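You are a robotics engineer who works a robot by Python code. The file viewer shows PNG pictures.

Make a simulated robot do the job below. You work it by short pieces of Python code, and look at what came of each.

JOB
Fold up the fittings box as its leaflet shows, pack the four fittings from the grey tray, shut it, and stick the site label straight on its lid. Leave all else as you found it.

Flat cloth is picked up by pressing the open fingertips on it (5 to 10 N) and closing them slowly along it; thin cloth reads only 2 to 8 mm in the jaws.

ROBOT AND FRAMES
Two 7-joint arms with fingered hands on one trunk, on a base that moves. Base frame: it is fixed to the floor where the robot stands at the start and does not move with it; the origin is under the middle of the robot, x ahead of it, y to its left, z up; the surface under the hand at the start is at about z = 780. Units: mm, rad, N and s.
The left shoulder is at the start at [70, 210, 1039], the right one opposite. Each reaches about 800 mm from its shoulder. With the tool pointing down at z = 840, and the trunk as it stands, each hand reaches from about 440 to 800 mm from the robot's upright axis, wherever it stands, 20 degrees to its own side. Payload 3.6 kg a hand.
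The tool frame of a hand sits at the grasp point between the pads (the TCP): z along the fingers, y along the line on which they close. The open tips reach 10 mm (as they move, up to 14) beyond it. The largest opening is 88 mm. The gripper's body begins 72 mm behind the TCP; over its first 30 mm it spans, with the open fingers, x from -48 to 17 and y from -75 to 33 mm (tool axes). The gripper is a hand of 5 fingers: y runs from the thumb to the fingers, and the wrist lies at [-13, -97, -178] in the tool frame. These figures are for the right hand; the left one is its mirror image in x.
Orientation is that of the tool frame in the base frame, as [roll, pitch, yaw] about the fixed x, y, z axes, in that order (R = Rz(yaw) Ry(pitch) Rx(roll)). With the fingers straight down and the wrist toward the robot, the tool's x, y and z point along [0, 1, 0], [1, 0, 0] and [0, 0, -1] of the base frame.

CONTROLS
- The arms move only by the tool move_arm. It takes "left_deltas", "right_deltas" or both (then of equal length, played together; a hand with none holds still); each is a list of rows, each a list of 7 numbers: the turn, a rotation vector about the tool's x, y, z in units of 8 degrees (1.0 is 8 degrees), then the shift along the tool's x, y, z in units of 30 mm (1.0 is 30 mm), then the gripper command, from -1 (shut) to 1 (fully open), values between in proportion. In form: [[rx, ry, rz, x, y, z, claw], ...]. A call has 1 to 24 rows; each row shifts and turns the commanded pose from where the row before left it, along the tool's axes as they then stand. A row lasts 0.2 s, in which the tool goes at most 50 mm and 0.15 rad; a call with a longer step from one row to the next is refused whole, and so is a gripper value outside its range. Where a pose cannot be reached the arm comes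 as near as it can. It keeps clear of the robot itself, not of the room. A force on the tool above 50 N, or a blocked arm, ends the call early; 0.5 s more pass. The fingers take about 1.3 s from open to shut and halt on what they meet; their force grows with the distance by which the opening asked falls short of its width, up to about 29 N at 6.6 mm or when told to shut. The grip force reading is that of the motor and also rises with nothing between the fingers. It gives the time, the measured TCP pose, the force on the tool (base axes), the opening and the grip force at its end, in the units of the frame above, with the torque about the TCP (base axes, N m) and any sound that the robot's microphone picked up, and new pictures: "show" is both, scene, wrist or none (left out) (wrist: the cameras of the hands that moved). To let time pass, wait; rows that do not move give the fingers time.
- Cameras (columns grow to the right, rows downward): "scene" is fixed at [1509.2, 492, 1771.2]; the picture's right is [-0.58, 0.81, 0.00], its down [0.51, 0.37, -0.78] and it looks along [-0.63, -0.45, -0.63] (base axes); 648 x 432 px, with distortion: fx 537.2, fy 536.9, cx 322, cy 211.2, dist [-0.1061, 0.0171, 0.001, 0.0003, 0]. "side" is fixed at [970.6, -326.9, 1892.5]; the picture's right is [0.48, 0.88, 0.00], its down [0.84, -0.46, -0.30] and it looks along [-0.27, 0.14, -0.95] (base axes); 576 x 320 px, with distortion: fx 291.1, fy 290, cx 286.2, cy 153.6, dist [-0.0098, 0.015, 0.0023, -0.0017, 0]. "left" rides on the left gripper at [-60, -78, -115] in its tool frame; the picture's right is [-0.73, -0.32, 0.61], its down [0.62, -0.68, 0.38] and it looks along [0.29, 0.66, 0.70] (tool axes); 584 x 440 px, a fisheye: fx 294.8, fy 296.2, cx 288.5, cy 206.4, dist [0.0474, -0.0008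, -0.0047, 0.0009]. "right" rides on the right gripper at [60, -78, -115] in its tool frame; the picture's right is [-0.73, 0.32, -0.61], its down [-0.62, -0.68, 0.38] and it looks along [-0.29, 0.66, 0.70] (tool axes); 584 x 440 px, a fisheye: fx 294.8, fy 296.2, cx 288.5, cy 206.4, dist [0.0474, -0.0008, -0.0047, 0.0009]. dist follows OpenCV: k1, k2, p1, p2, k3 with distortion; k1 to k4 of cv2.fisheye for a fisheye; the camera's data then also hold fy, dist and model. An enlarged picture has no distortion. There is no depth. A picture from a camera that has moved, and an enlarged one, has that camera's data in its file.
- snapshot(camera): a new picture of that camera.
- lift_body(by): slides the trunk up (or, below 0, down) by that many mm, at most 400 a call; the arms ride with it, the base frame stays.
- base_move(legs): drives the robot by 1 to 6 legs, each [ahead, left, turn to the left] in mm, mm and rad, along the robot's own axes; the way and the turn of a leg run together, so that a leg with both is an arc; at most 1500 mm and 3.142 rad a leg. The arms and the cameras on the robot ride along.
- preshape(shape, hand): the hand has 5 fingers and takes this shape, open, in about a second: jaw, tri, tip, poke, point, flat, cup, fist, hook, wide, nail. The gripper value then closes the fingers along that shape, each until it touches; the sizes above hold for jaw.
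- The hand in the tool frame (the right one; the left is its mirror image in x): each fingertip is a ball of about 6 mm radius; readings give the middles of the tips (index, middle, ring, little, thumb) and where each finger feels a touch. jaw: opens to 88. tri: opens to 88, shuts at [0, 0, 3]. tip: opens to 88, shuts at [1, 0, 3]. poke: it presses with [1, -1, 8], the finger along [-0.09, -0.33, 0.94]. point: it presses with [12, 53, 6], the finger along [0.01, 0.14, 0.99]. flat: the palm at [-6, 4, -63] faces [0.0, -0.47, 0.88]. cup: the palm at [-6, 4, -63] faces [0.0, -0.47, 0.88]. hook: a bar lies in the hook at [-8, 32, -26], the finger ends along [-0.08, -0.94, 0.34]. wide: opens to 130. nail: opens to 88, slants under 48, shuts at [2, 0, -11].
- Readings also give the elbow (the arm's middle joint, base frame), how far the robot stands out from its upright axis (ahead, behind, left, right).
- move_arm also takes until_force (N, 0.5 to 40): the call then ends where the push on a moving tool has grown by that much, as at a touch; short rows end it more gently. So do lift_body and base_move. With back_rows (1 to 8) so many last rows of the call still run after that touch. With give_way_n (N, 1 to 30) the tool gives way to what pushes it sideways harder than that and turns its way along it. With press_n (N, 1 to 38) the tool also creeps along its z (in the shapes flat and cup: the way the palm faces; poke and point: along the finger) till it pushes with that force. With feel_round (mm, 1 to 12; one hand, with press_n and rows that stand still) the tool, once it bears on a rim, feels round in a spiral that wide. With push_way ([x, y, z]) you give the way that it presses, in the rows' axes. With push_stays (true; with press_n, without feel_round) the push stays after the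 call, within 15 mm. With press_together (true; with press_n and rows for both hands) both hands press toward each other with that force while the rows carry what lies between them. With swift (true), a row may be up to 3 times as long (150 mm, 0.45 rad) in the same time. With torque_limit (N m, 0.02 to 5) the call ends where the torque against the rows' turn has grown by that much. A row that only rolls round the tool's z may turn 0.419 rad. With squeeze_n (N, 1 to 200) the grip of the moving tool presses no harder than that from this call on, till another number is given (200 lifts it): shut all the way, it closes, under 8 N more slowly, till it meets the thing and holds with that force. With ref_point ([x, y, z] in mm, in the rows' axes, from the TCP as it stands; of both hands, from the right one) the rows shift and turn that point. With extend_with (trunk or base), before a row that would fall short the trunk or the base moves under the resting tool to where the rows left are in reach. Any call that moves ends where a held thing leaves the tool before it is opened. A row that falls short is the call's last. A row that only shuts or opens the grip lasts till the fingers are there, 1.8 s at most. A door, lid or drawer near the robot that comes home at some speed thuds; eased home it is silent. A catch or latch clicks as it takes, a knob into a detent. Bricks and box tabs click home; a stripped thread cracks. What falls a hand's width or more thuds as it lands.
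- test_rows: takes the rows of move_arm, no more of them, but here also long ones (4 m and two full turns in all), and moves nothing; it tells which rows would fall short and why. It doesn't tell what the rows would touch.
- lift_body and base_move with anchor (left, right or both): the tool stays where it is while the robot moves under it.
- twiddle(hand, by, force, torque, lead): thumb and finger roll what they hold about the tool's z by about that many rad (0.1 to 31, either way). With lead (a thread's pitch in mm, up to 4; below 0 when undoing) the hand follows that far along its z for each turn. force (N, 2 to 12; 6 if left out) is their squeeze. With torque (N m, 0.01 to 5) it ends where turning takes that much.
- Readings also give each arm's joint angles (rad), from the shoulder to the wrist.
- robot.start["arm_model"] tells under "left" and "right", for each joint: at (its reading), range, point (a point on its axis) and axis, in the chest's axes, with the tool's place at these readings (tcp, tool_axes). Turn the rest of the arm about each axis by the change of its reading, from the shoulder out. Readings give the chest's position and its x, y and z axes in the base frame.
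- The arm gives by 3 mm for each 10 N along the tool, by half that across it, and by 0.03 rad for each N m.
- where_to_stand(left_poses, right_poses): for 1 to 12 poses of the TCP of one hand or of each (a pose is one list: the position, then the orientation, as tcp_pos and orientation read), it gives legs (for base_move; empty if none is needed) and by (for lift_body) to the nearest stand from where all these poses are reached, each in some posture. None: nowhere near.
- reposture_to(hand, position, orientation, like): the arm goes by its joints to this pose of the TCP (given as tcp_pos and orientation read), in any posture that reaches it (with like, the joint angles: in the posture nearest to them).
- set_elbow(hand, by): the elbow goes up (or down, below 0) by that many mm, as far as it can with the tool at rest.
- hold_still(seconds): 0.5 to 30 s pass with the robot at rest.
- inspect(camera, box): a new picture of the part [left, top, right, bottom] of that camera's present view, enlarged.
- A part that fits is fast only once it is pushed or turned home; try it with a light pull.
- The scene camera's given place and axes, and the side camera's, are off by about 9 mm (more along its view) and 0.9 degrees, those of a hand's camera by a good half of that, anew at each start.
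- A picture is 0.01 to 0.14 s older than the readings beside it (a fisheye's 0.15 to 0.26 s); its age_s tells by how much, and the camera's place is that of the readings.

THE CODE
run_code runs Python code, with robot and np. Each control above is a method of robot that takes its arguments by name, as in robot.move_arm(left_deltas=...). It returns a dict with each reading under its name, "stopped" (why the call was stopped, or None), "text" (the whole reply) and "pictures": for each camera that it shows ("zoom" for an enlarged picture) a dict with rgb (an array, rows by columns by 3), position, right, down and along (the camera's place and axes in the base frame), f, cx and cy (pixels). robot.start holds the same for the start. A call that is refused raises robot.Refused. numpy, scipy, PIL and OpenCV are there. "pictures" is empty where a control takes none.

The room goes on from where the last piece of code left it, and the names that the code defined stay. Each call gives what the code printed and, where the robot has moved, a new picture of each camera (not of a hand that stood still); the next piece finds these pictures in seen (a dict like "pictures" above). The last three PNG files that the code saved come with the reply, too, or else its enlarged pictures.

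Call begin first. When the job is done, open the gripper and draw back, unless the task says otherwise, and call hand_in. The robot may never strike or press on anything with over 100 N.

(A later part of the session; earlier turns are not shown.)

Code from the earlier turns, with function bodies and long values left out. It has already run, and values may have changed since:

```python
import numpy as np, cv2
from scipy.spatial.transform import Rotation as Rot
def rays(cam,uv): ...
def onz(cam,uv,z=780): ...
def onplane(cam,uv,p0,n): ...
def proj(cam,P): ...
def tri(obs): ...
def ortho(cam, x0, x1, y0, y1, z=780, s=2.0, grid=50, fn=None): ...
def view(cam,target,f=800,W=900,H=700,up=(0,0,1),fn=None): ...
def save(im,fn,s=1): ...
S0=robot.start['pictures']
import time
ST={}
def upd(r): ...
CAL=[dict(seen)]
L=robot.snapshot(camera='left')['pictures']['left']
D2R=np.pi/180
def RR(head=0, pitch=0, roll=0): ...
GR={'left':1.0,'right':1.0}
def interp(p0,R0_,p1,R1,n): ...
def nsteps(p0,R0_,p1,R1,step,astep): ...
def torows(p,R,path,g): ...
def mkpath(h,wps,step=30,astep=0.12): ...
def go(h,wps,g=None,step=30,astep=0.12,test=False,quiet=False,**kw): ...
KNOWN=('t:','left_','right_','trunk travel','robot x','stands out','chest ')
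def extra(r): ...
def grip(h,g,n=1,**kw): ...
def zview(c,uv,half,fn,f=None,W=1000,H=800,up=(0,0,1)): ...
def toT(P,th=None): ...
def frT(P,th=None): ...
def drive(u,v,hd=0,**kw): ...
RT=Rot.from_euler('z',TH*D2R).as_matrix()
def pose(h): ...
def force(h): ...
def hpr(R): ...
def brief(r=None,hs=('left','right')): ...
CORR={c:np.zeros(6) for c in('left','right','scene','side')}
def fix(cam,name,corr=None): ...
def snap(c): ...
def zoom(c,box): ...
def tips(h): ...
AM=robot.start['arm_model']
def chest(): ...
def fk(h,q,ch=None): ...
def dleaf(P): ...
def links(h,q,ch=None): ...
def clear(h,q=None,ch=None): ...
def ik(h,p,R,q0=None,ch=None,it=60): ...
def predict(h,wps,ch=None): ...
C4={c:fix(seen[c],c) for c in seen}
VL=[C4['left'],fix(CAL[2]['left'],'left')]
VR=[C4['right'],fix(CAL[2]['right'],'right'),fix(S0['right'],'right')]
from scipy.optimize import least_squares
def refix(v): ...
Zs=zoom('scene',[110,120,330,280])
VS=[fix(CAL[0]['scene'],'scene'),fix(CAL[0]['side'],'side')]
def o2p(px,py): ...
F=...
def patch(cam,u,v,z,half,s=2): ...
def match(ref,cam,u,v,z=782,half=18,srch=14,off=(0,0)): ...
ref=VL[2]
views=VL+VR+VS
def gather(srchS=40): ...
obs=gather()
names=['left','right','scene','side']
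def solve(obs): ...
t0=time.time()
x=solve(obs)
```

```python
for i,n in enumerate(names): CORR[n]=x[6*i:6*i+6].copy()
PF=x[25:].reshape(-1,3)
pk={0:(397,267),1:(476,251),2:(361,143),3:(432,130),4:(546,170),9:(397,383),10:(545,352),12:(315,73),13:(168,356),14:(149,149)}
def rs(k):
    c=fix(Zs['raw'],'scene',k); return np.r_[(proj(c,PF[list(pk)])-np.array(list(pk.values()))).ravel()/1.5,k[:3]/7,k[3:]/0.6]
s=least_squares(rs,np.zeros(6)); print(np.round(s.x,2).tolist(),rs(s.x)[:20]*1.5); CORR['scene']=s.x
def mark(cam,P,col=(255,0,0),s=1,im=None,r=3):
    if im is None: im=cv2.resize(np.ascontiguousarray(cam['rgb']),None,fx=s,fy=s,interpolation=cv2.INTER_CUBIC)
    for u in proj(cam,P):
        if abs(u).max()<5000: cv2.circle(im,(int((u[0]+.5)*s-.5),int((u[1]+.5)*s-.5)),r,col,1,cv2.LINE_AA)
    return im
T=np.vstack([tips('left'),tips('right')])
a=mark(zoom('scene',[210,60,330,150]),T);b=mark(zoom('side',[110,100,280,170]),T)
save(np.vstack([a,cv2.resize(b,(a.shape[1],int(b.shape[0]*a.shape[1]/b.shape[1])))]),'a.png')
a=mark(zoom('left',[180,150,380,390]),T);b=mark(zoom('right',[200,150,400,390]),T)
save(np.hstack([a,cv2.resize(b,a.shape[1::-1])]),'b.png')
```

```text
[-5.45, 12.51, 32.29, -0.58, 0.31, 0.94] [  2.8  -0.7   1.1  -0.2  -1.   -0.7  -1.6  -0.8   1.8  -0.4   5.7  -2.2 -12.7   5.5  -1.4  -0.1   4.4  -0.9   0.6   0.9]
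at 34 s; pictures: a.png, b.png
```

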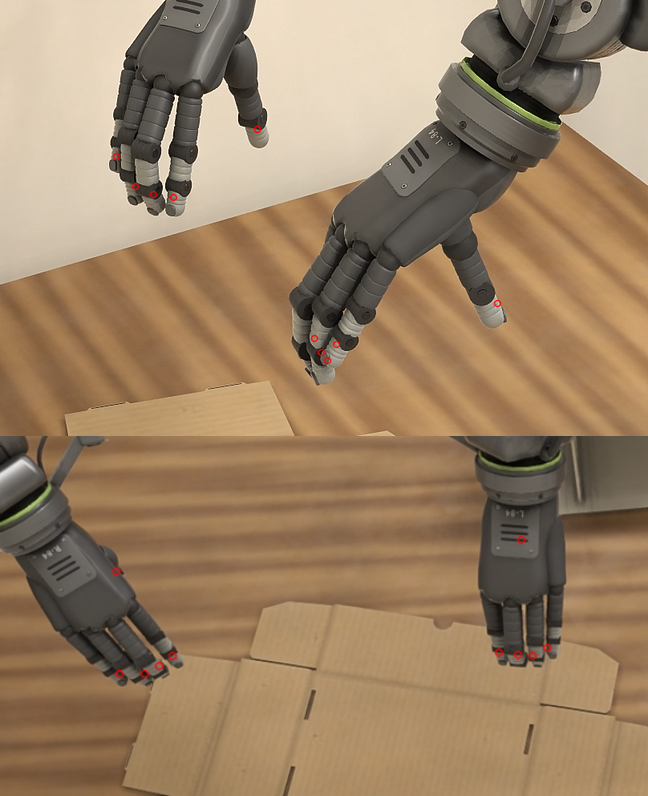

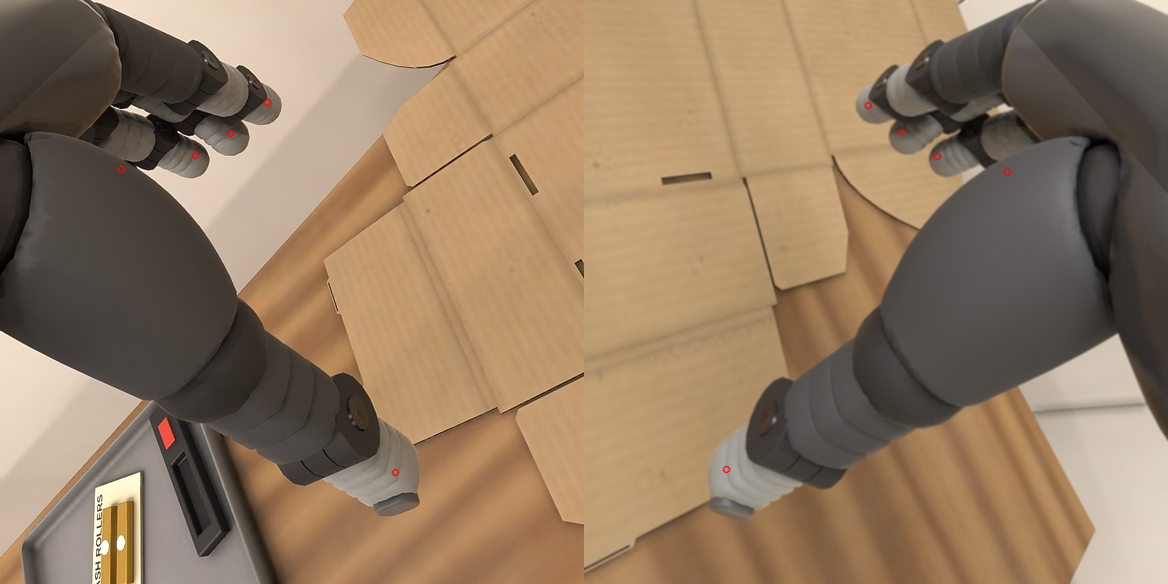

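```python
pk.pop(10); Zt=zoom('scene',[210,60,330,150])
Tp=np.array([tips('right')[4],tips('right')[0],tips('left')[4]]); Tu=np.array([(259,139),(175,207),(492,316)])
def rs(k):
    c=fix(Zs['raw'],'scene',k);c2=fix(Zt['raw'],'scene',k); return np.r_[(proj(c,PF[list(pk)])-np.array(list(pk.values()))).ravel()/1.5,(proj(c2,Tp)-Tu).ravel()/3,k[:3]/9,k[3:]/0.6]
s=least_squares(rs,np.zeros(6)); print(np.round(s.x,2).tolist(),rs(s.x)[:24]*1.5); CORR['scene']=s.x
ctr=PF[:4].mean(0); d=(PF[0]+PF[1]-PF[2]-PF[3])/2; ang=np.degrees(np.arctan2(d[1],d[0]))-90
print(ctr,ang,np.linalg.norm(d),np.linalg.norm(PF[0]-PF[1]))
def inframe(cam,o,a):
    Rz=Rot.from_euler('z',a*D2R).as_matrix(); c=dict(cam)
    c['position']=Rz.T@(cam['position']-np.array([o[0],o[1],0]))
    for k in('right','down','along'): c[k]=Rz.T@cam[k]
    return c
Z=zoom('left',[280,30,584,390])
ortho(inframe(Z,ctr,ang),-180,400,-310,310,z=782,s=2,grid=20,fn='a.png');
Z=zoom('scene',[110,120,330,280])
ortho(inframe(Z,ctr,ang),-180,400,-310,310,z=782,s=2,grid=20,fn='b.png');
```

```text
[6.86, 1.24, 20.61, -0.86, 0.01, 0.39] [ 0.   0.8 -2.2  2.1 -1.3  0.3 -2.2  0.9 -0.5  2.4  1.  -0.8 -0.2  0.3  2.7 -1.8  2.1 -0.   0.3 -1.8 -0.2 -1.9  0.2 -0.7]
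[ 709.5 -146.   781.7] -13.989895596139178 232.3509218794264 82.01569228682091
at 34 s; pictures: a.png, b.png
```

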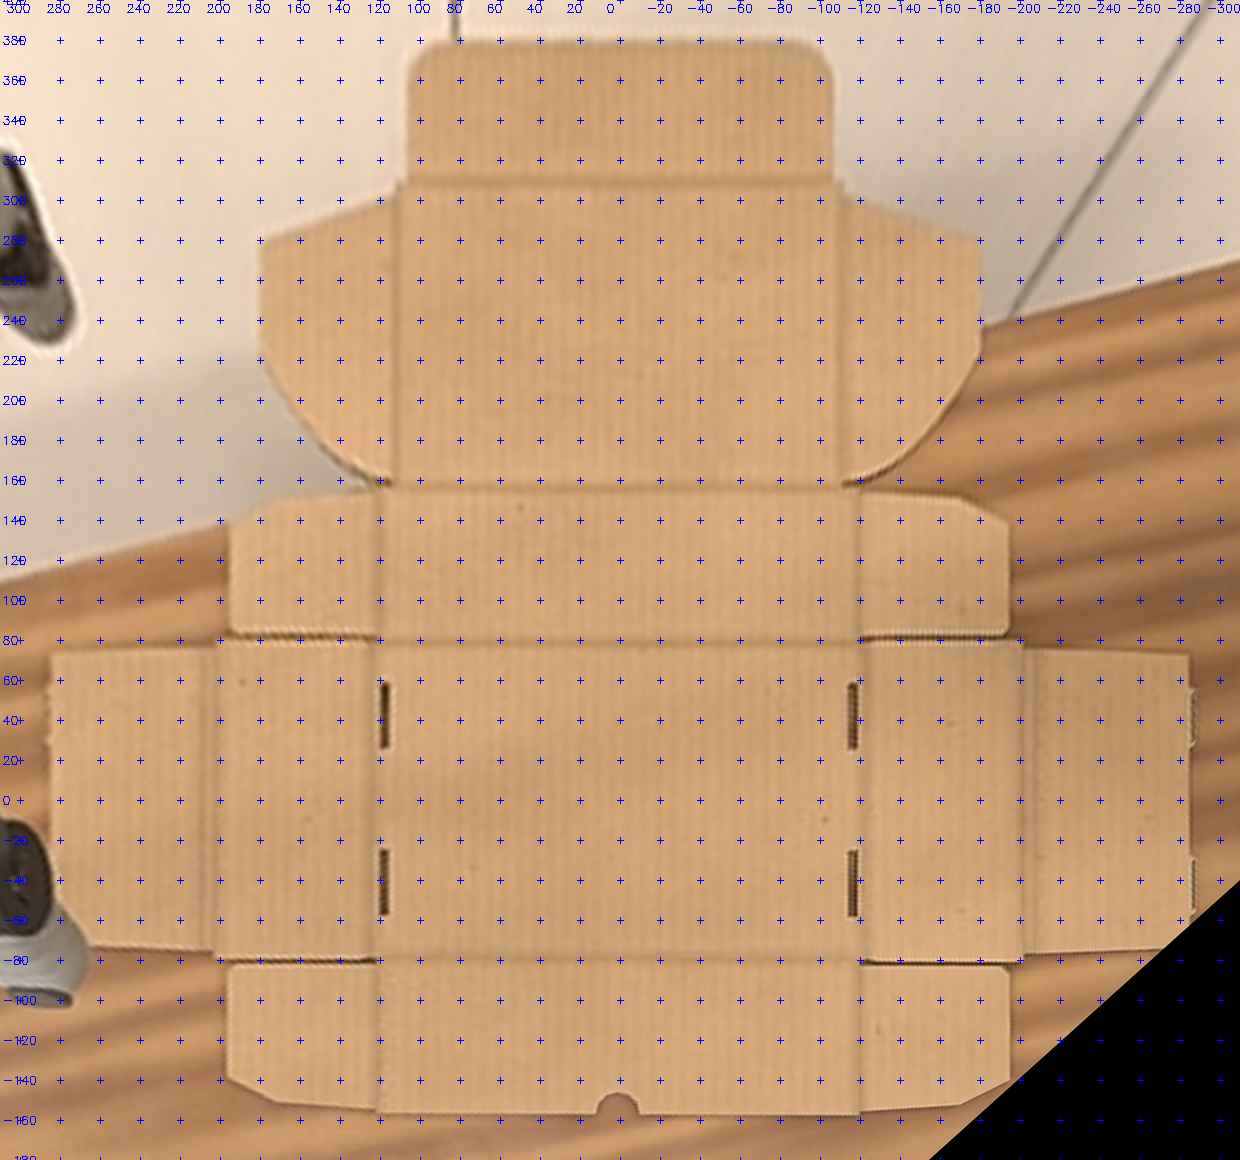

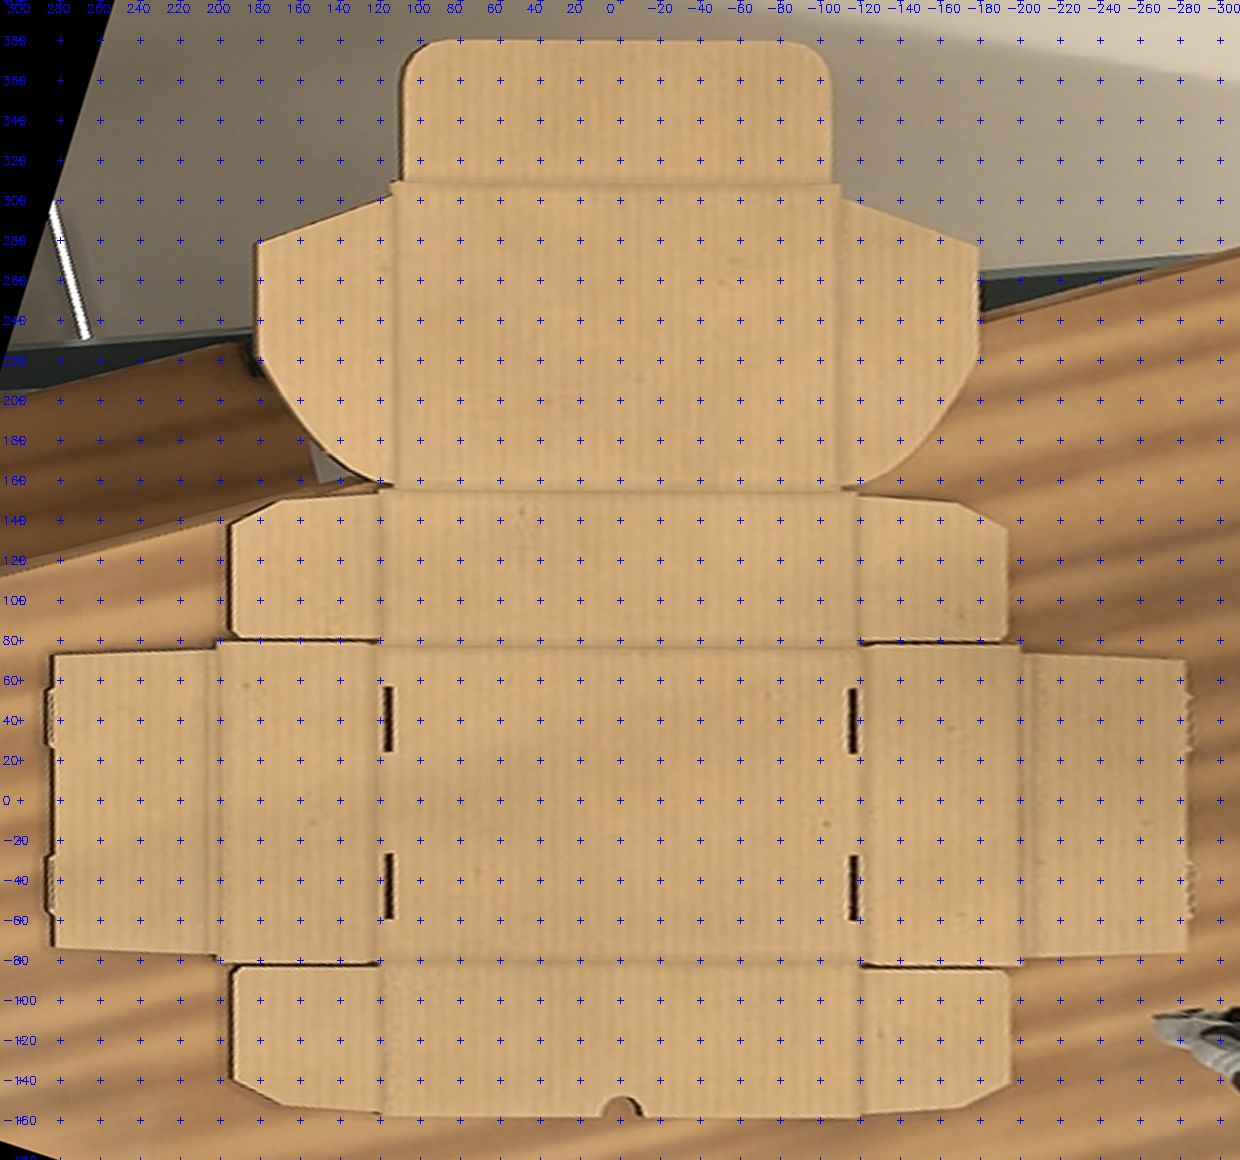

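```python
import itertools
ql=np.array(ST['left_joint angles']); c,C=chest(); M=np.diag([1,-1,1.])
pl,Rl,ptl,_=fk('left',ql,(np.zeros(3),np.eye(3)))
for s in itertools.product([1,-1],repeat=5):
    sg=np.array([1,s[0],s[1],1,s[2],s[3],s[4]])
    pr,Rr,ptr,_=fk('right',ql*sg,(np.zeros(3),np.eye(3)))
    if np.linalg.norm(M@pl-pr)<15: print(sg,M@pl-pr,hpr(Rr),hpr(Rl))
r=upd(robot.preshape(shape='nail',hand='right')); print(ST['right_fingertips'],ST['right_grip_width'])
for g in(0.5,0.1,-0.1,-0.4,-0.7,-1):
    grip('right',g); print(g,ST['right_fingertips'],ST['right_grip_width'],ST['right_gripper_force'])
    if g in(-0.4,):
        save(zoom('right',[200,150,400,390]),'a.png'); save(zoom('scene',[215,65,275,115]),'b.png')
```

```text
[1 1 1 1 1 1 1] [-0.2 -0.3  0.1] [10.3  0.2 -0.6] [-10.3   0.2   0.6]
[[0.1, 47.9, 2.2], [-8.5, -2.9, -36.6], [-20.9, -6.9, -42.9], [-29.6, -8.2, -48.6], [0.6, -50.0, 1.4]] 86.1
  >> right joints allow a turn about the tool's z of: [0.524, 0.0]
0.5 [[0.4, 39.7, 0.0], [-7.6, -2.6, -39.1], [-20.8, -6.1, -46.7], [-30.5, -6.7, -51.9], [-0.8, -38.5, -1.1]] 65.5 0.1
  >> right joints allow a turn about the tool's z of: [0.524, 0.0]
0.1 [[0.0, 29.5, -10.1], [-8.4, -3.8, -38.8], [-20.8, -6.1, -46.7], [-29.6, -6.6, -52.3], [0.2, -31.2, -11.3]] 48.2 0.2
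  >> right joints allow a turn about the tool's z of: [0.524, 0.0]
-0.1 [[0.2, 24.3, -9.9], [-7.6, -3.0, -39.3], [-20.2, -5.3, -46.6], [-30.4, -6.8, -51.9], [1.4, -26.9, -11.4]] 39.6 0.0
  >> right joints allow a turn about the tool's z of: [0.524, 0.0]
-0.4 [[2.3, 15.0, -11.0], [-7.9, -2.9, -39.4], [-20.3, -6.0, -46.7], [-31.2, -7.1, -53.9], [0.7, -17.9, -11.8]] 24.0 0.1
  >> right joints allow a turn about the tool's z of: [0.524, 0.0]
-0.7 [[1.6, 10.9, -9.7], [-7.0, -3.3, -39.7], [-21.5, -6.0, -45.8], [-30.6, -6.6, -52.0], [2.2, -12.8, -11.9]] 12.2 0.1
  >> right joints allow a turn about the tool's z of: [0.524, 0.0]
-1 [[6.7, 1.4, -10.2], [-7.3, -3.1, -41.0], [-21.4, -6.1, -46.6], [-30.9, -6.7, -53.6], [1.7, -4.9, -11.7]] 0.0 28.8
at 43 s; pictures: scene, right, side, a.png, b.png
```

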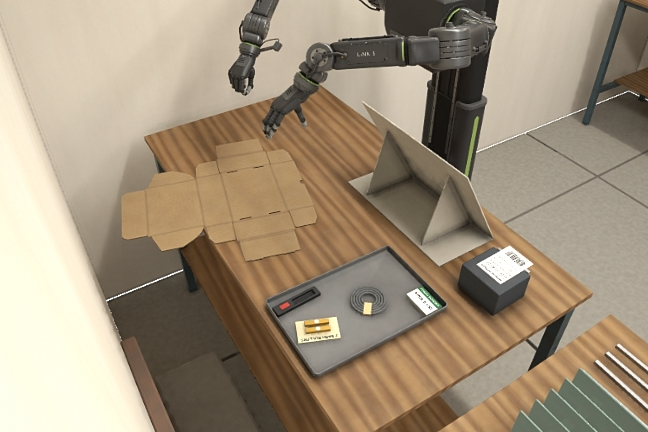

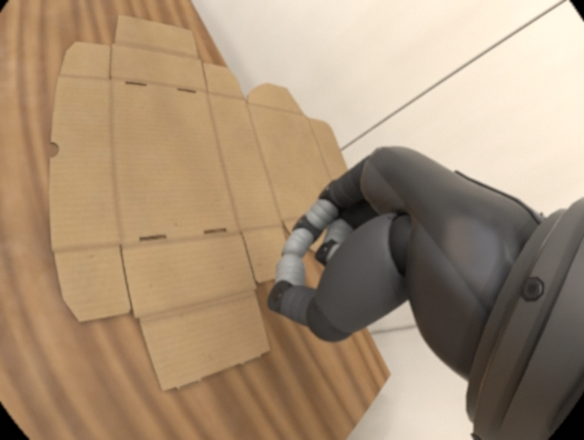

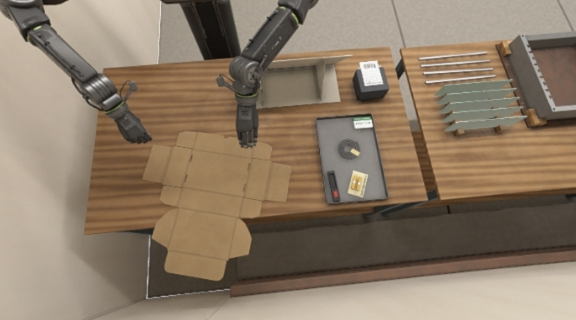

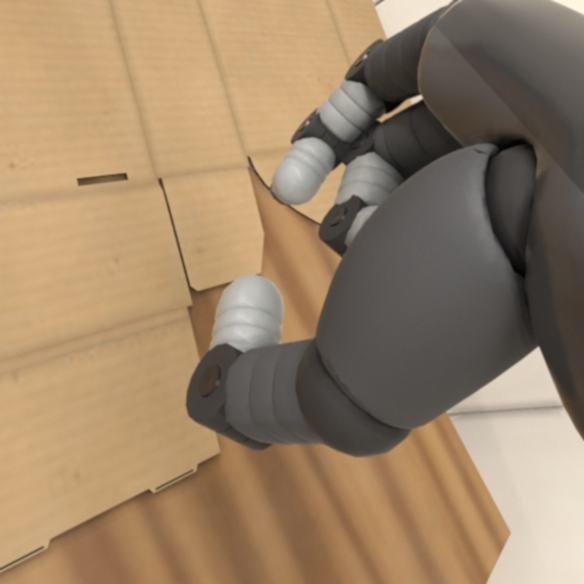

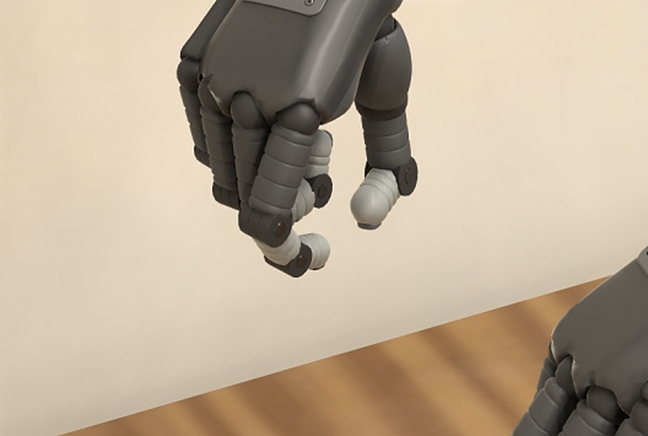

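```python
grip('right',0.1)
Za=zoom('scene',[390,0,530,200]);Zb=zoom('side',[160,0,280,80])
def lines(cam,segs,col=(0,255,0),im=None,s=1,n=12):
    if im is None: im=cv2.resize(np.ascontiguousarray(cam['rgb']),None,fx=s,fy=s,interpolation=cv2.INTER_CUBIC)
    for a,b in segs:
        u=proj(cam,np.linspace(a,b,n))
        for p,q in zip(u[:-1],u[1:]):
            if max(abs(p).max(),abs(q).max())<5000: cv2.line(im,tuple(((p+.5)*s*16-8).astype(int)),tuple(((q+.5)*s*16-8).astype(int)),col,1,cv2.LINE_AA,4)
    return im
sg=[([u,v,300],[u,v,1000]) for u in(0,100) for v in(-174-80,-174+80)]
save(lines(Za,sg,s=1.3),'a.png');save(lines(Zb,sg,s=1.5),'b.png')
sc=snap('scene');sd=snap('side')
print(onz(sc,[(144,137),(321,86),(592,294)],779.5),onz(sd,[(84,234),(103,68),(393,48),(427,201)],779.5))
print(onz(sc,[(108,301),(180,270),(455,163),(560,127)],0),onz(sd,[(160,10),(158,55),(149,240),(147,298)],0))
print(tri([(sc,(363,101)),(sd,(233,65))]))
```

```text
>> right joints allow a turn about the tool's z of: [0.524, 0.0]
[[ 899.4 -625.2  779.5]
 [ 183.3 -627.5  779.5]
 [ 174.   652.8  779.5]] [[ 901.9 -635.4  779.5]
 [ 182.6 -642.6  779.5]
 [ 186.1  672.9  779.5]
 [ 896.8  658.   779.5]]
[[ 1206.8  -722.6     0. ]
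 [  869.6  -739.2    -0. ]
 [ -772.4  -737.1     0. ]
 [-1641.1  -694.9     0. ]] [[-925.  -753.6    0. ]
 [-484.1 -749.6   -0. ]
 [ 893.5 -739.9   -0. ]
 [1222.2 -732.1    0. ]]
(array([ 407.5,  -27.5, 1049.1]), [2.7, 2.7])
at 44 s; pictures: scene, right, side, a.png, b.png
```

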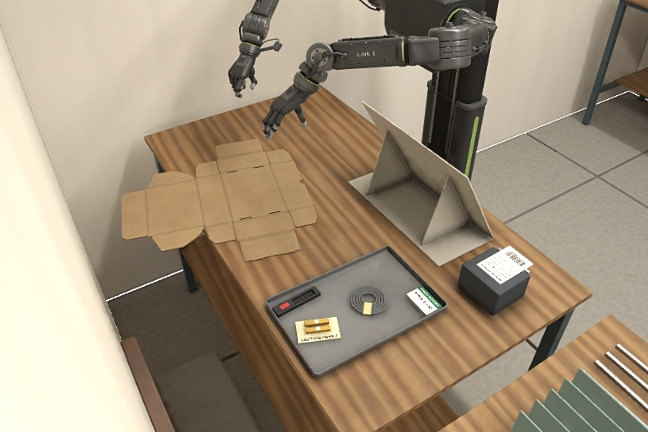

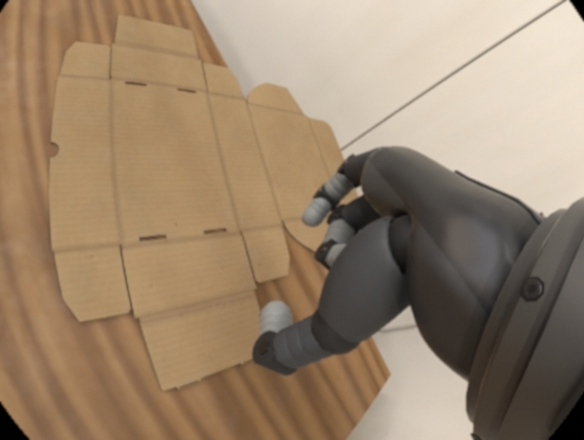

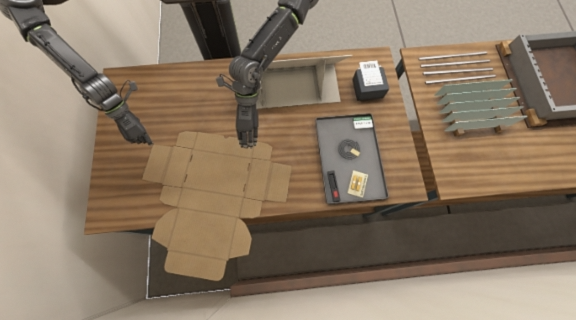

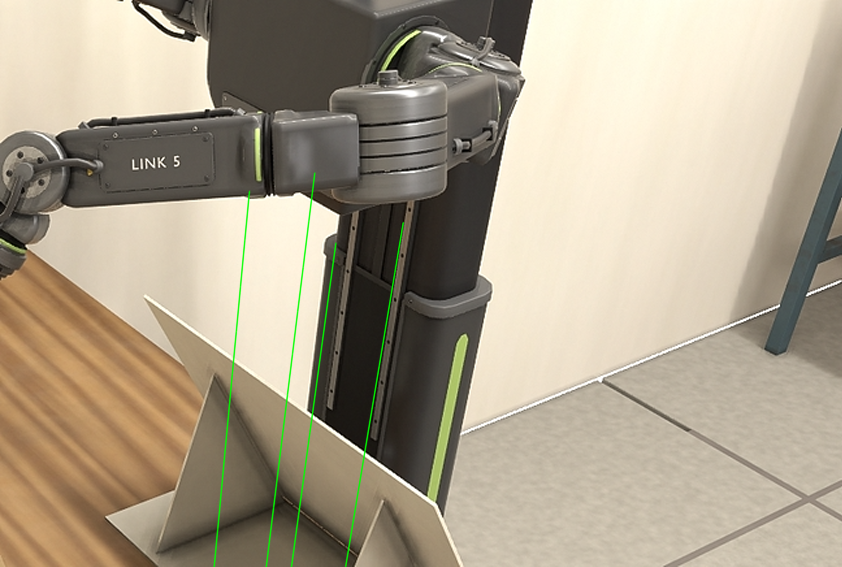

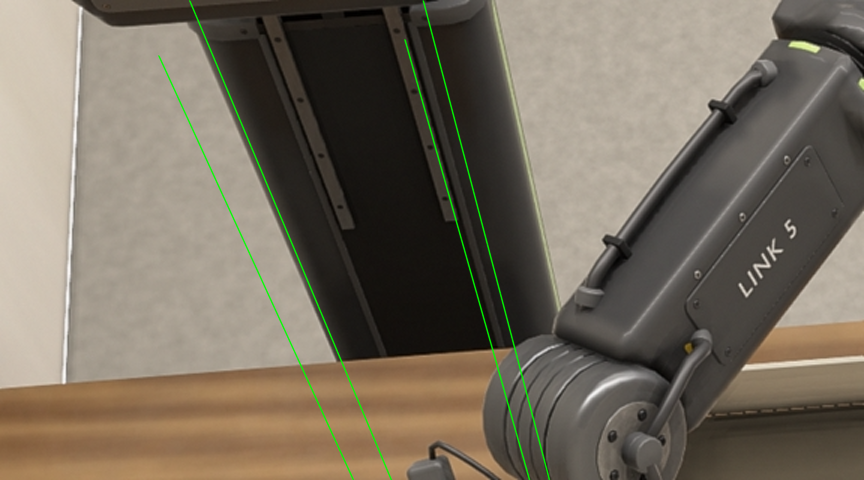

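```python
lib7=r'''
def rod(a,t):
    K=np.array([[0,-a[2],a[1]],[a[2],0,-a[0]],[-a[1],a[0],0]]); return np.eye(3)+np.sin(t)*K+(1-np.cos(t))*K@K
AMX={h:(np.array([np.array(a)/np.linalg.norm(a) for a in AM[h]['axis']]),np.array(AM[h]['point']),np.array(AM[h]['at']),np.array(AM[h]['tcp']),np.array(AM[h]['tool_axes']).T) for h in AM}
def fk(h,q,ch=None):
    A,P,at,tc,ta=AMX[h]; R=np.eye(3); t=np.zeros(3); pts=np.zeros((7,3));axs=np.zeros((7,3))
    for i in range(7):
        pts[i]=R@P[i]+t;axs[i]=R@A[i]; Ri=rod(A[i],q[i]-at[i]); t=R@(P[i]-Ri@P[i])+t; R=R@Ri
    c,C=chest() if ch is None else ch
    return C@(R@tc+t)+c, C@R@ta, pts@C.T+c, axs@C.T
def rlog(R):
    w=np.array([R[2,1]-R[1,2],R[0,2]-R[2,0],R[1,0]-R[0,1]])/2; s=np.linalg.norm(w); a=np.arctan2(s,(np.trace(R)-1)/2)
    return w*(a/s) if s>1e-9 else w
def clear(h,q=None,ch=None):
    L=links(h,ST[h+'_joint angles'] if q is None else q,ch)
    return dict(leaf=round((dleaf(L[:,:3])-L[:,3]).min()),wall=round((L[:,1]+738-L[:,3]).min()),table=round((L[:24,2]-780-L[:24,3]).min()))
def ik(h,p,R,q0=None,ch=None,it=40,elb=None):
    ch=chest() if ch is None else ch
    q=np.array(ST[h+'_joint angles'] if q0 is None else q0,float); rg=np.array(AM[h]['range'])
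    for i in range(it):
        pp,RR_,pts,axs=fk(h,q,ch)
        e=np.r_[(p-pp)/300,rlog(R@RR_.T)]
        if np.linalg.norm(e)<1e-3: break
        J=np.vstack([np.cross(axs,pp-pts).T/300,axs.T])
        w=np.ones(7)
        for k in range(3):
            Jw=J*w; dq=w*(Jw.T@np.linalg.solve(Jw@Jw.T+1e-3*np.eye(6),e))
            bad=((q+dq>rg[:,1])&(q>rg[:,1]-1e-3))|((q+dq<rg[:,0])&(q<rg[:,0]+1e-3))
            if not bad.any(): break
            w[bad]=0
        dq*=min(1,0.25/(np.abs(dq).max()+1e-9)); q=np.clip(q+dq,rg[:,0],rg[:,1])
    return q,np.linalg.norm(e)
def family(h,p,R,ch=None,q0=(1.9,0.63,-1.95,1.43,1.44,-0.9,0.72)):
    # self-motion family through the nominal posture
    ch=chest() if ch is None else ch; p=np.array(p,float); rg=np.array(AM[h]['range'])
    q,e=ik(h,p,R,q0,ch,80)
    if e>3e-3: return []
    out=[q]
    for sg in(1,-1):
        qq=q.copy(); prev=None
        for i in range(25):
            pp,_,pts,axs=fk(h,qq,ch); J=np.vstack([np.cross(axs,pp-pts).T/300,axs.T]); n=np.linalg.svd(J)[2][-1]
            if prev is None: n=n*np.sign(n[0])*sg
            elif n@prev<0: n=-n
            prev=n; q2=qq+0.15*n
            if (q2<rg[:,0]).any() or (q2>rg[:,1]).any(): break
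            qq,e=ik(h,p,R,q2,ch,6)
            if e>3e-3: break
            out=out+[qq] if sg==1 else [qq]+out
    return out
def best(h,p,R,ch=None):
    f=family(h,p,R,ch)
    if not f: return None,None
    cs=[min(clear(h,q,ch).values()) for q in f]; i=int(np.argmax(cs)); return f[i],cs[i]
'''
exec(lib7)
Lr=fix(L,'left'); print(onz(Lr,[(310,226),(350,213),(388,197)],250))
keys=[('left',(0,60,790),RR(-20,10)),('left',(0,260,785),RR(-60,0)),('left',(0,260,785),RR(-90,0)),('left',(0,130,940),RR(-60,0)),('left',(-130,0,785),RR(0,0)),('left',(130,180,785),RR(-60,0)),('left',(130,150,850),RR(-45,30)),('left',(50,0,1080),RR(0,0)),
('right',(0,-60,790),RR(20,10)),('right',(0,-260,785),RR(60,0)),('right',(0,-260,785),RR(90,0)),('right',(-130,0,785),RR(0,0)),('right',(130,-180,785),RR(60,0))]
for bx,by,bz,cu,cv in[(100,-220,1200,690,-220),(100,-220,1130,690,-220),(100,-220,1130,740,-220),(130,-220,1170,720,-220),(100,-260,1130,700,-260),(100,-170,1170,710,-150)]:
    ch=(np.array([bx,by,bz],float),np.eye(3))
    print((bx,by,bz,cu,cv),[best(h,np.array(p)+[cu,cv,0],R,ch)[1] for h,p,R in keys])
```

```text
[[405.6 776.1 250. ]
 [404.4 608.8 250. ]
 [415.3 463.9 250. ]]
(100, -220, 1200, 690, -220) [59, 21, None, 145, 57, None, -15, 195, 81, 89, None, 89, None]
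(100, -220, 1130, 690, -220) [47, 11, -16, 117, 60, None, -37, 152, 81, 89, 89, 89, None]
(100, -220, 1130, 740, -220) [40, -17, None, 85, 71, None, None, 120, 81, 89, None, 89, None]
(130, -220, 1170, 720, -220) [66, 29, -2, 126, 74, None, -21, 158, 81, 89, 89, 89, None]
(100, -260, 1130, 700, -260) [45, 10, -26, 108, 85, None, -10, 148, 81, 72, 66, 89, None]
(100, -170, 1170, 710, -150) [59, 5, None, 125, 25, None, None, 169, 81, 89, None, 89, None]
at 44 s; pictures: none, as the robot has not moved
```

```python
lib8=r'''
def predict(h,wps,ch=None,pr=True):
    q=np.array(ST[h+'_joint angles']); worst={}; emax=0
    for p,R in mkpath(h,wps,30,0.15):
        q,e=ik(h,p,R,q,ch); emax=max(e,emax)
        for k,v in clear(h,q,ch).items(): worst[k]=min(worst.get(k,1e9),v)
    if pr or emax>0.02 or min(worst.values())<20: print('predict',h,'worst',worst,'end',clear(h,q,ch),'err %.3f'%emax,'q',np.round(q,2).tolist(),'elbow',fk(h,q,ch)[2][3].round())
    return min(worst.values()),emax
CMD={}
def start(h):
    p,R=pose(h)
    if CMD.get(h) is not None: return CMD[h]
    return p,R
def mkpath(h,wps,step=30,astep=0.12):
    p,R=start(h);path=[]
    for q,Q in wps:
        q=np.array(q,float) if q is not None else p; Q=R if Q is None else Q
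        path+=interp(p,R,q,Q,nsteps(p,R,q,Q,step,astep)); p,R=q,Q
    return path
class Unsafe(Exception): pass
def go(h,wps,g=None,step=30,astep=0.12,test=False,quiet=False,margin=15,**kw):
    p,R=start(h)
    if test:
        predict(h,wps); rows=torows(p,R,mkpath(h,wps,step,astep),GR[h])
        if len(rows)>24: rows=torows(p,R,mkpath(h,wps,step*len(rows)/16,astep*len(rows)/16),GR[h])
        r=robot.test_rows(**{h+'_deltas':rows[:24]}); print([l for l in r['text'].split('\n') if 'fingertips' not in l]); return r
    c,e=predict(h,wps,pr=False)
    if (c<margin and c<min(clear(h).values())-2) or e>0.03: raise Unsafe(f'{h} clearance {c} err {e}')
    if g is not None: GR[h]=g
    path=mkpath(h,wps,step,astep); rows=torows(p,R,path,GR[h])
    for i in range(0,len(rows),24):
        r=upd(robot.move_arm(**{h+'_deltas':rows[i:i+24]},**kw))
        extra(r)
        if r['stopped']: break
    if not quiet:
        brief(r,[h]); e=pose(h)[0]-path[-1][0]
        ea=np.linalg.norm(Rot.from_matrix(pose(h)[1].T@path[-1][1]).as_rotvec())/D2R
        if np.linalg.norm(e)>2.5 or ea>1.5: print('   err',e,'ang %.1f'%ea)
        if min(clear(h).values())<40: print('   clear',clear(h))
    return r
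def extra(r):
    for l in r['text'].split('\n'):
        if l and not l.startswith(KNOWN) and 'joints allow a turn' not in l: print('  >>',l)
    for k in r:
        if k not in robot.start and 'joints allow' not in k and k.startswith(('left_','right_')): print('  >>',k,r[k])
'''
exec(lib8)
go('left',[([600,20,1170],RR(-10,0,0))]); go('right',[([600,-370,1170],RR(10,0,0))])
drive(-60,-10)
ql=np.array(ST['left_joint angles']); qr=np.array(ST['right_joint angles'])
for t in np.linspace(0,1,9):
    q=qr+(ql-qr)*t; print(clear('right',q),fk('right',q)[0],fk('right',q)[2][3])
```

```text
left [ 602.7   20.5 1171.7] hpr [-9.8  0.1  0. ] F [0.2 0.5 0.5] w 87.6 gf 0.0 elb [ 279.  235. 1314.]
   err [2.7 0.5 1.7] ang 0.2
right [ 598.9 -368.8 1169.7] hpr [10.   0.  -0.2] F [-0.9 -0.   0. ] w 48.4 gf 0.0 elb [ 259. -564. 1369.]
base T [-60.2 -10.9] hd 0.6 None
{'leaf': 220, 'wall': 277, 'table': 356} [ 532.1 -206.4 1170.5] [ 196.5 -398.8 1368.9]
{'leaf': 366, 'wall': 224, 'table': 356} [ 509.7 -373.  1221.7] [ 113.4 -451.8 1373.6]
{'leaf': 393, 'wall': 183, 'table': 356} [ 459.5 -487.4 1215.6] [  48.  -492.6 1335.6]
{'leaf': 393, 'wall': 143, 'table': 356} [ 431.8 -528.7 1163.3] [  20.8 -517.9 1272.7]
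{'leaf': 393, 'wall': 140, 'table': 356} [ 446.2 -497.4 1106.9] [  38.1 -525.9 1211.4]
{'leaf': 365, 'wall': 159, 'table': 335} [ 485.2 -414.1 1081.7] [  90.3 -516.7 1177.1]
{'leaf': 279, 'wall': 184, 'table': 343} [ 518.8 -312.8 1093.2] [ 155.4 -492.3 1185.1]
{'leaf': 221, 'wall': 220, 'table': 356} [ 534.  -229.5 1126.2] [ 207.2 -455.8 1235.4]
{'leaf': 214, 'wall': 265, 'table': 356} [ 538.7 -191.2 1172.2] [ 224.8 -411.  1314.4]
at 50 s; pictures: scene, right, left, side
```

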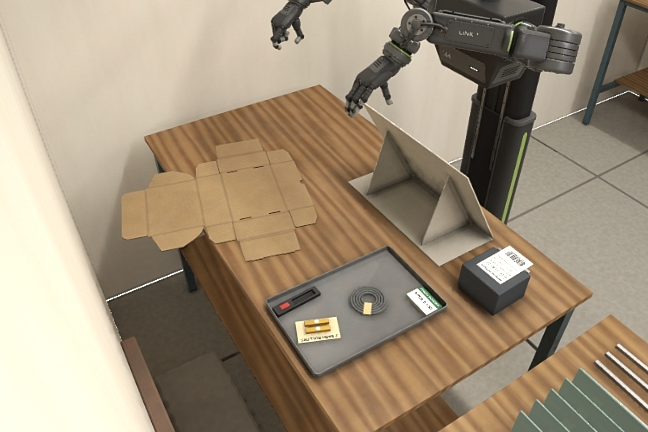

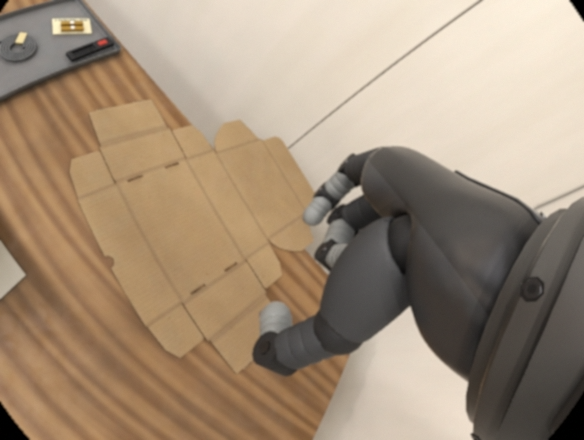

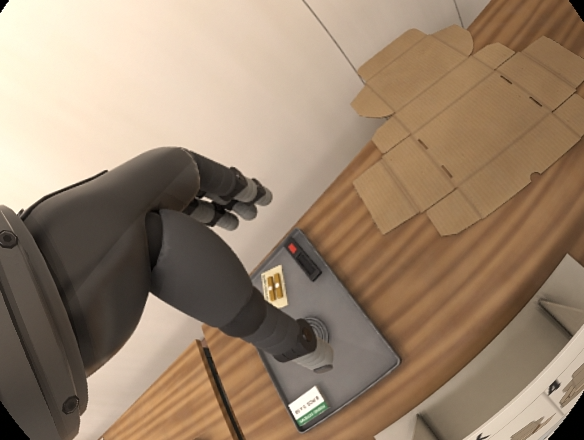

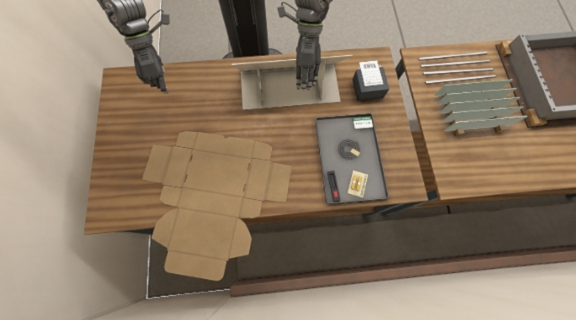

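```python
def repost(h,p,R,like):
    e=Rot.from_matrix(RT@R).as_euler('xyz')
    r=upd(robot.reposture_to(hand=h,position=[float(a) for a in RT@np.array(p,float)],orientation=[float(a) for a in e],like=[float(a) for a in like])); extra(r); CMD[h]=None; brief(r,[h]); print(ST[h+'_joint angles'])
repost('right',[540,-200,1172],RR(10,0,0),ql)
drive(30,-215); drive(95,-215)
brief(); print(clear('left'),clear('right'),ST['stands out'],chest()[0])
```

```text
right [ 539.  -200.4 1172.6] hpr [ 9.9 -0.1  0.2] F [-0.1 -0.7 -0.9] w 48.4 gf 0.1 elb [ 221. -416. 1315.]
[2.119, 0.787, -1.868, 1.604, 1.564, -1.138, 0.684]
base T [  29.3 -218.4] hd 0.6 None
base T [  93.4 -217.6] hd 0.3 None
left [ 689.5  -21.6 1170.9] hpr [-9.7  0.1  0.1] F [ 0.2 -0.1  0.8] w 87.6 gf 0.0 elb [ 369.  192. 1314.]
right [ 693.  -406.3 1173.2] hpr [10.  -0.2  0.1] F [ 0.  -0.1  0.2] w 48.4 gf 0.1 elb [ 377. -620. 1317.]
{'leaf': 187, 'wall': 647, 'table': 356} {'leaf': 422, 'wall': 54, 'table': 356} [663.0, 267.0, 478.0, 481.0] [  96.7 -216.4 1197.8]
at 58 s; pictures: scene, right, left, side
```

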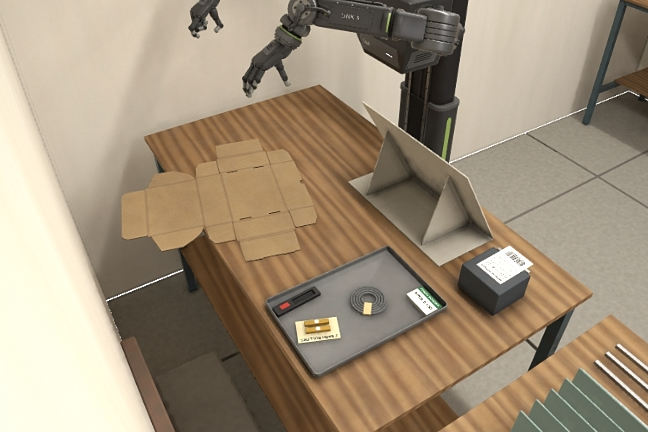

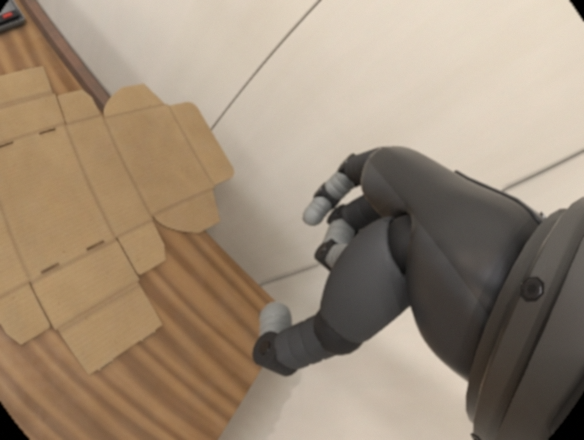

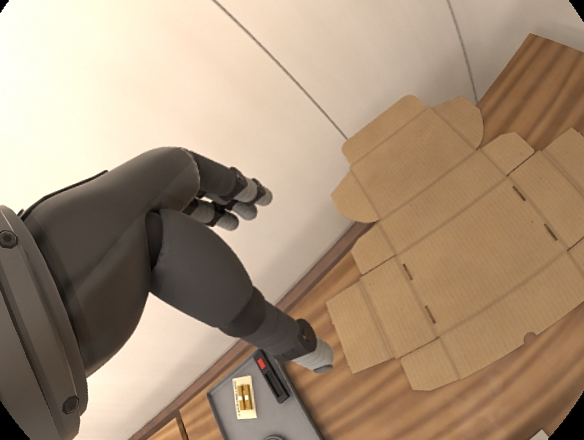

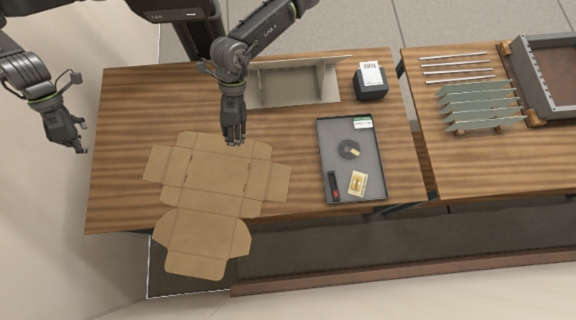

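```python
go('right',[([640,-330,1000],RR(10,0,0))])
go('left',[([700,-60,1000],RR(-14,0,0))])
print(chest()[0])
r=upd(robot.lift_body(by=-40)); brief()
p,R=pose('right'); CMD['right']=(p,R)
for d in[(0,0,-30),(0,0,-30),(0,0,-2),(0,0,2),(0,0,2),(20,0,0),(0,20,0),(-20,0,0),(0,-20,0),(0,0,58),(0,0,0)]:
    p=p+d; go('right',[(p,R)],quiet=True); CMD['right']=(p,R); print(d,pose('right')[0]-p,hpr(pose('right')[1])-hpr(R),ST['t'])
CMD['right']=None
```

```text
right [ 642.7 -329.3  999.3] hpr [10.  -0.3  0.1] F [-0.6 -0.1  0.2] w 48.4 gf 0.0 elb [ 410. -604. 1260.]
   err [ 2.7  0.7 -0.7] ang 0.3
left [ 702.1  -60.7 1000.4] hpr [-13.8  -0.2   0.1] F [0.1 0.9 0.3] w 87.6 gf 0.1 elb [ 406.  176. 1253.]
[  97.2 -214.3 1200.3]
left [700.7 -61.2 961.9] hpr [-13.8  -0.1   0.1] F [-0.2  0.1  0.1] w 87.6 gf 0.1 elb [ 408.  175. 1212.]
right [ 643.2 -328.8  959.5] hpr [10.  -0.2  0.1] F [-0.4  0.6 -0.2] w 48.4 gf 0.1 elb [ 412. -605. 1221.]
(0, 0, -30) [-0.7 -1.9  1.2] [ 0.  -0.1  0. ] 64.5
(0, 0, -30) [ 1.1 -0.8  1. ] [ 0.  -0.1  0. ] 65.2
(0, 0, -2) [-0.8 -2.2  0.9] [ 0.  -0.1  0. ] 65.8
(0, 0, 2) [ 1.5 -1.6  0.6] [0. 0. 0.] 66.6
(0, 0, 2) [-0.  -1.  -1.5] [ 0.  -0.1  0. ] 67.2
(20, 0, 0) [-1.1 -0.3 -0.7] [ 0.1 -0.2  0.1] 67.9
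(0, 20, 0) [-0.4  1.3  0.2] [ 0.1 -0.1  0.1] 68.6
(-20, 0, 0) [0.8 0.2 0.4] [-0.   0.2 -0. ] 69.4
(0, -20, 0) [-1.2  1.9  0.7] [-0.   0.2  0.1] 70.1
(0, 0, 58) [-2.6  0.   0.6] [-0.   0.2 -0. ] 71.0
  >> left_mean force [-1.05, 0.34, 0.41]
  >> right_mean force [-0.09, 0.33, 0.11]
(0, 0, 0) [-2.7  0.1  0.7] [-0.   0.2 -0. ] 71.2
at 71 s; pictures: scene, right, left, side
```

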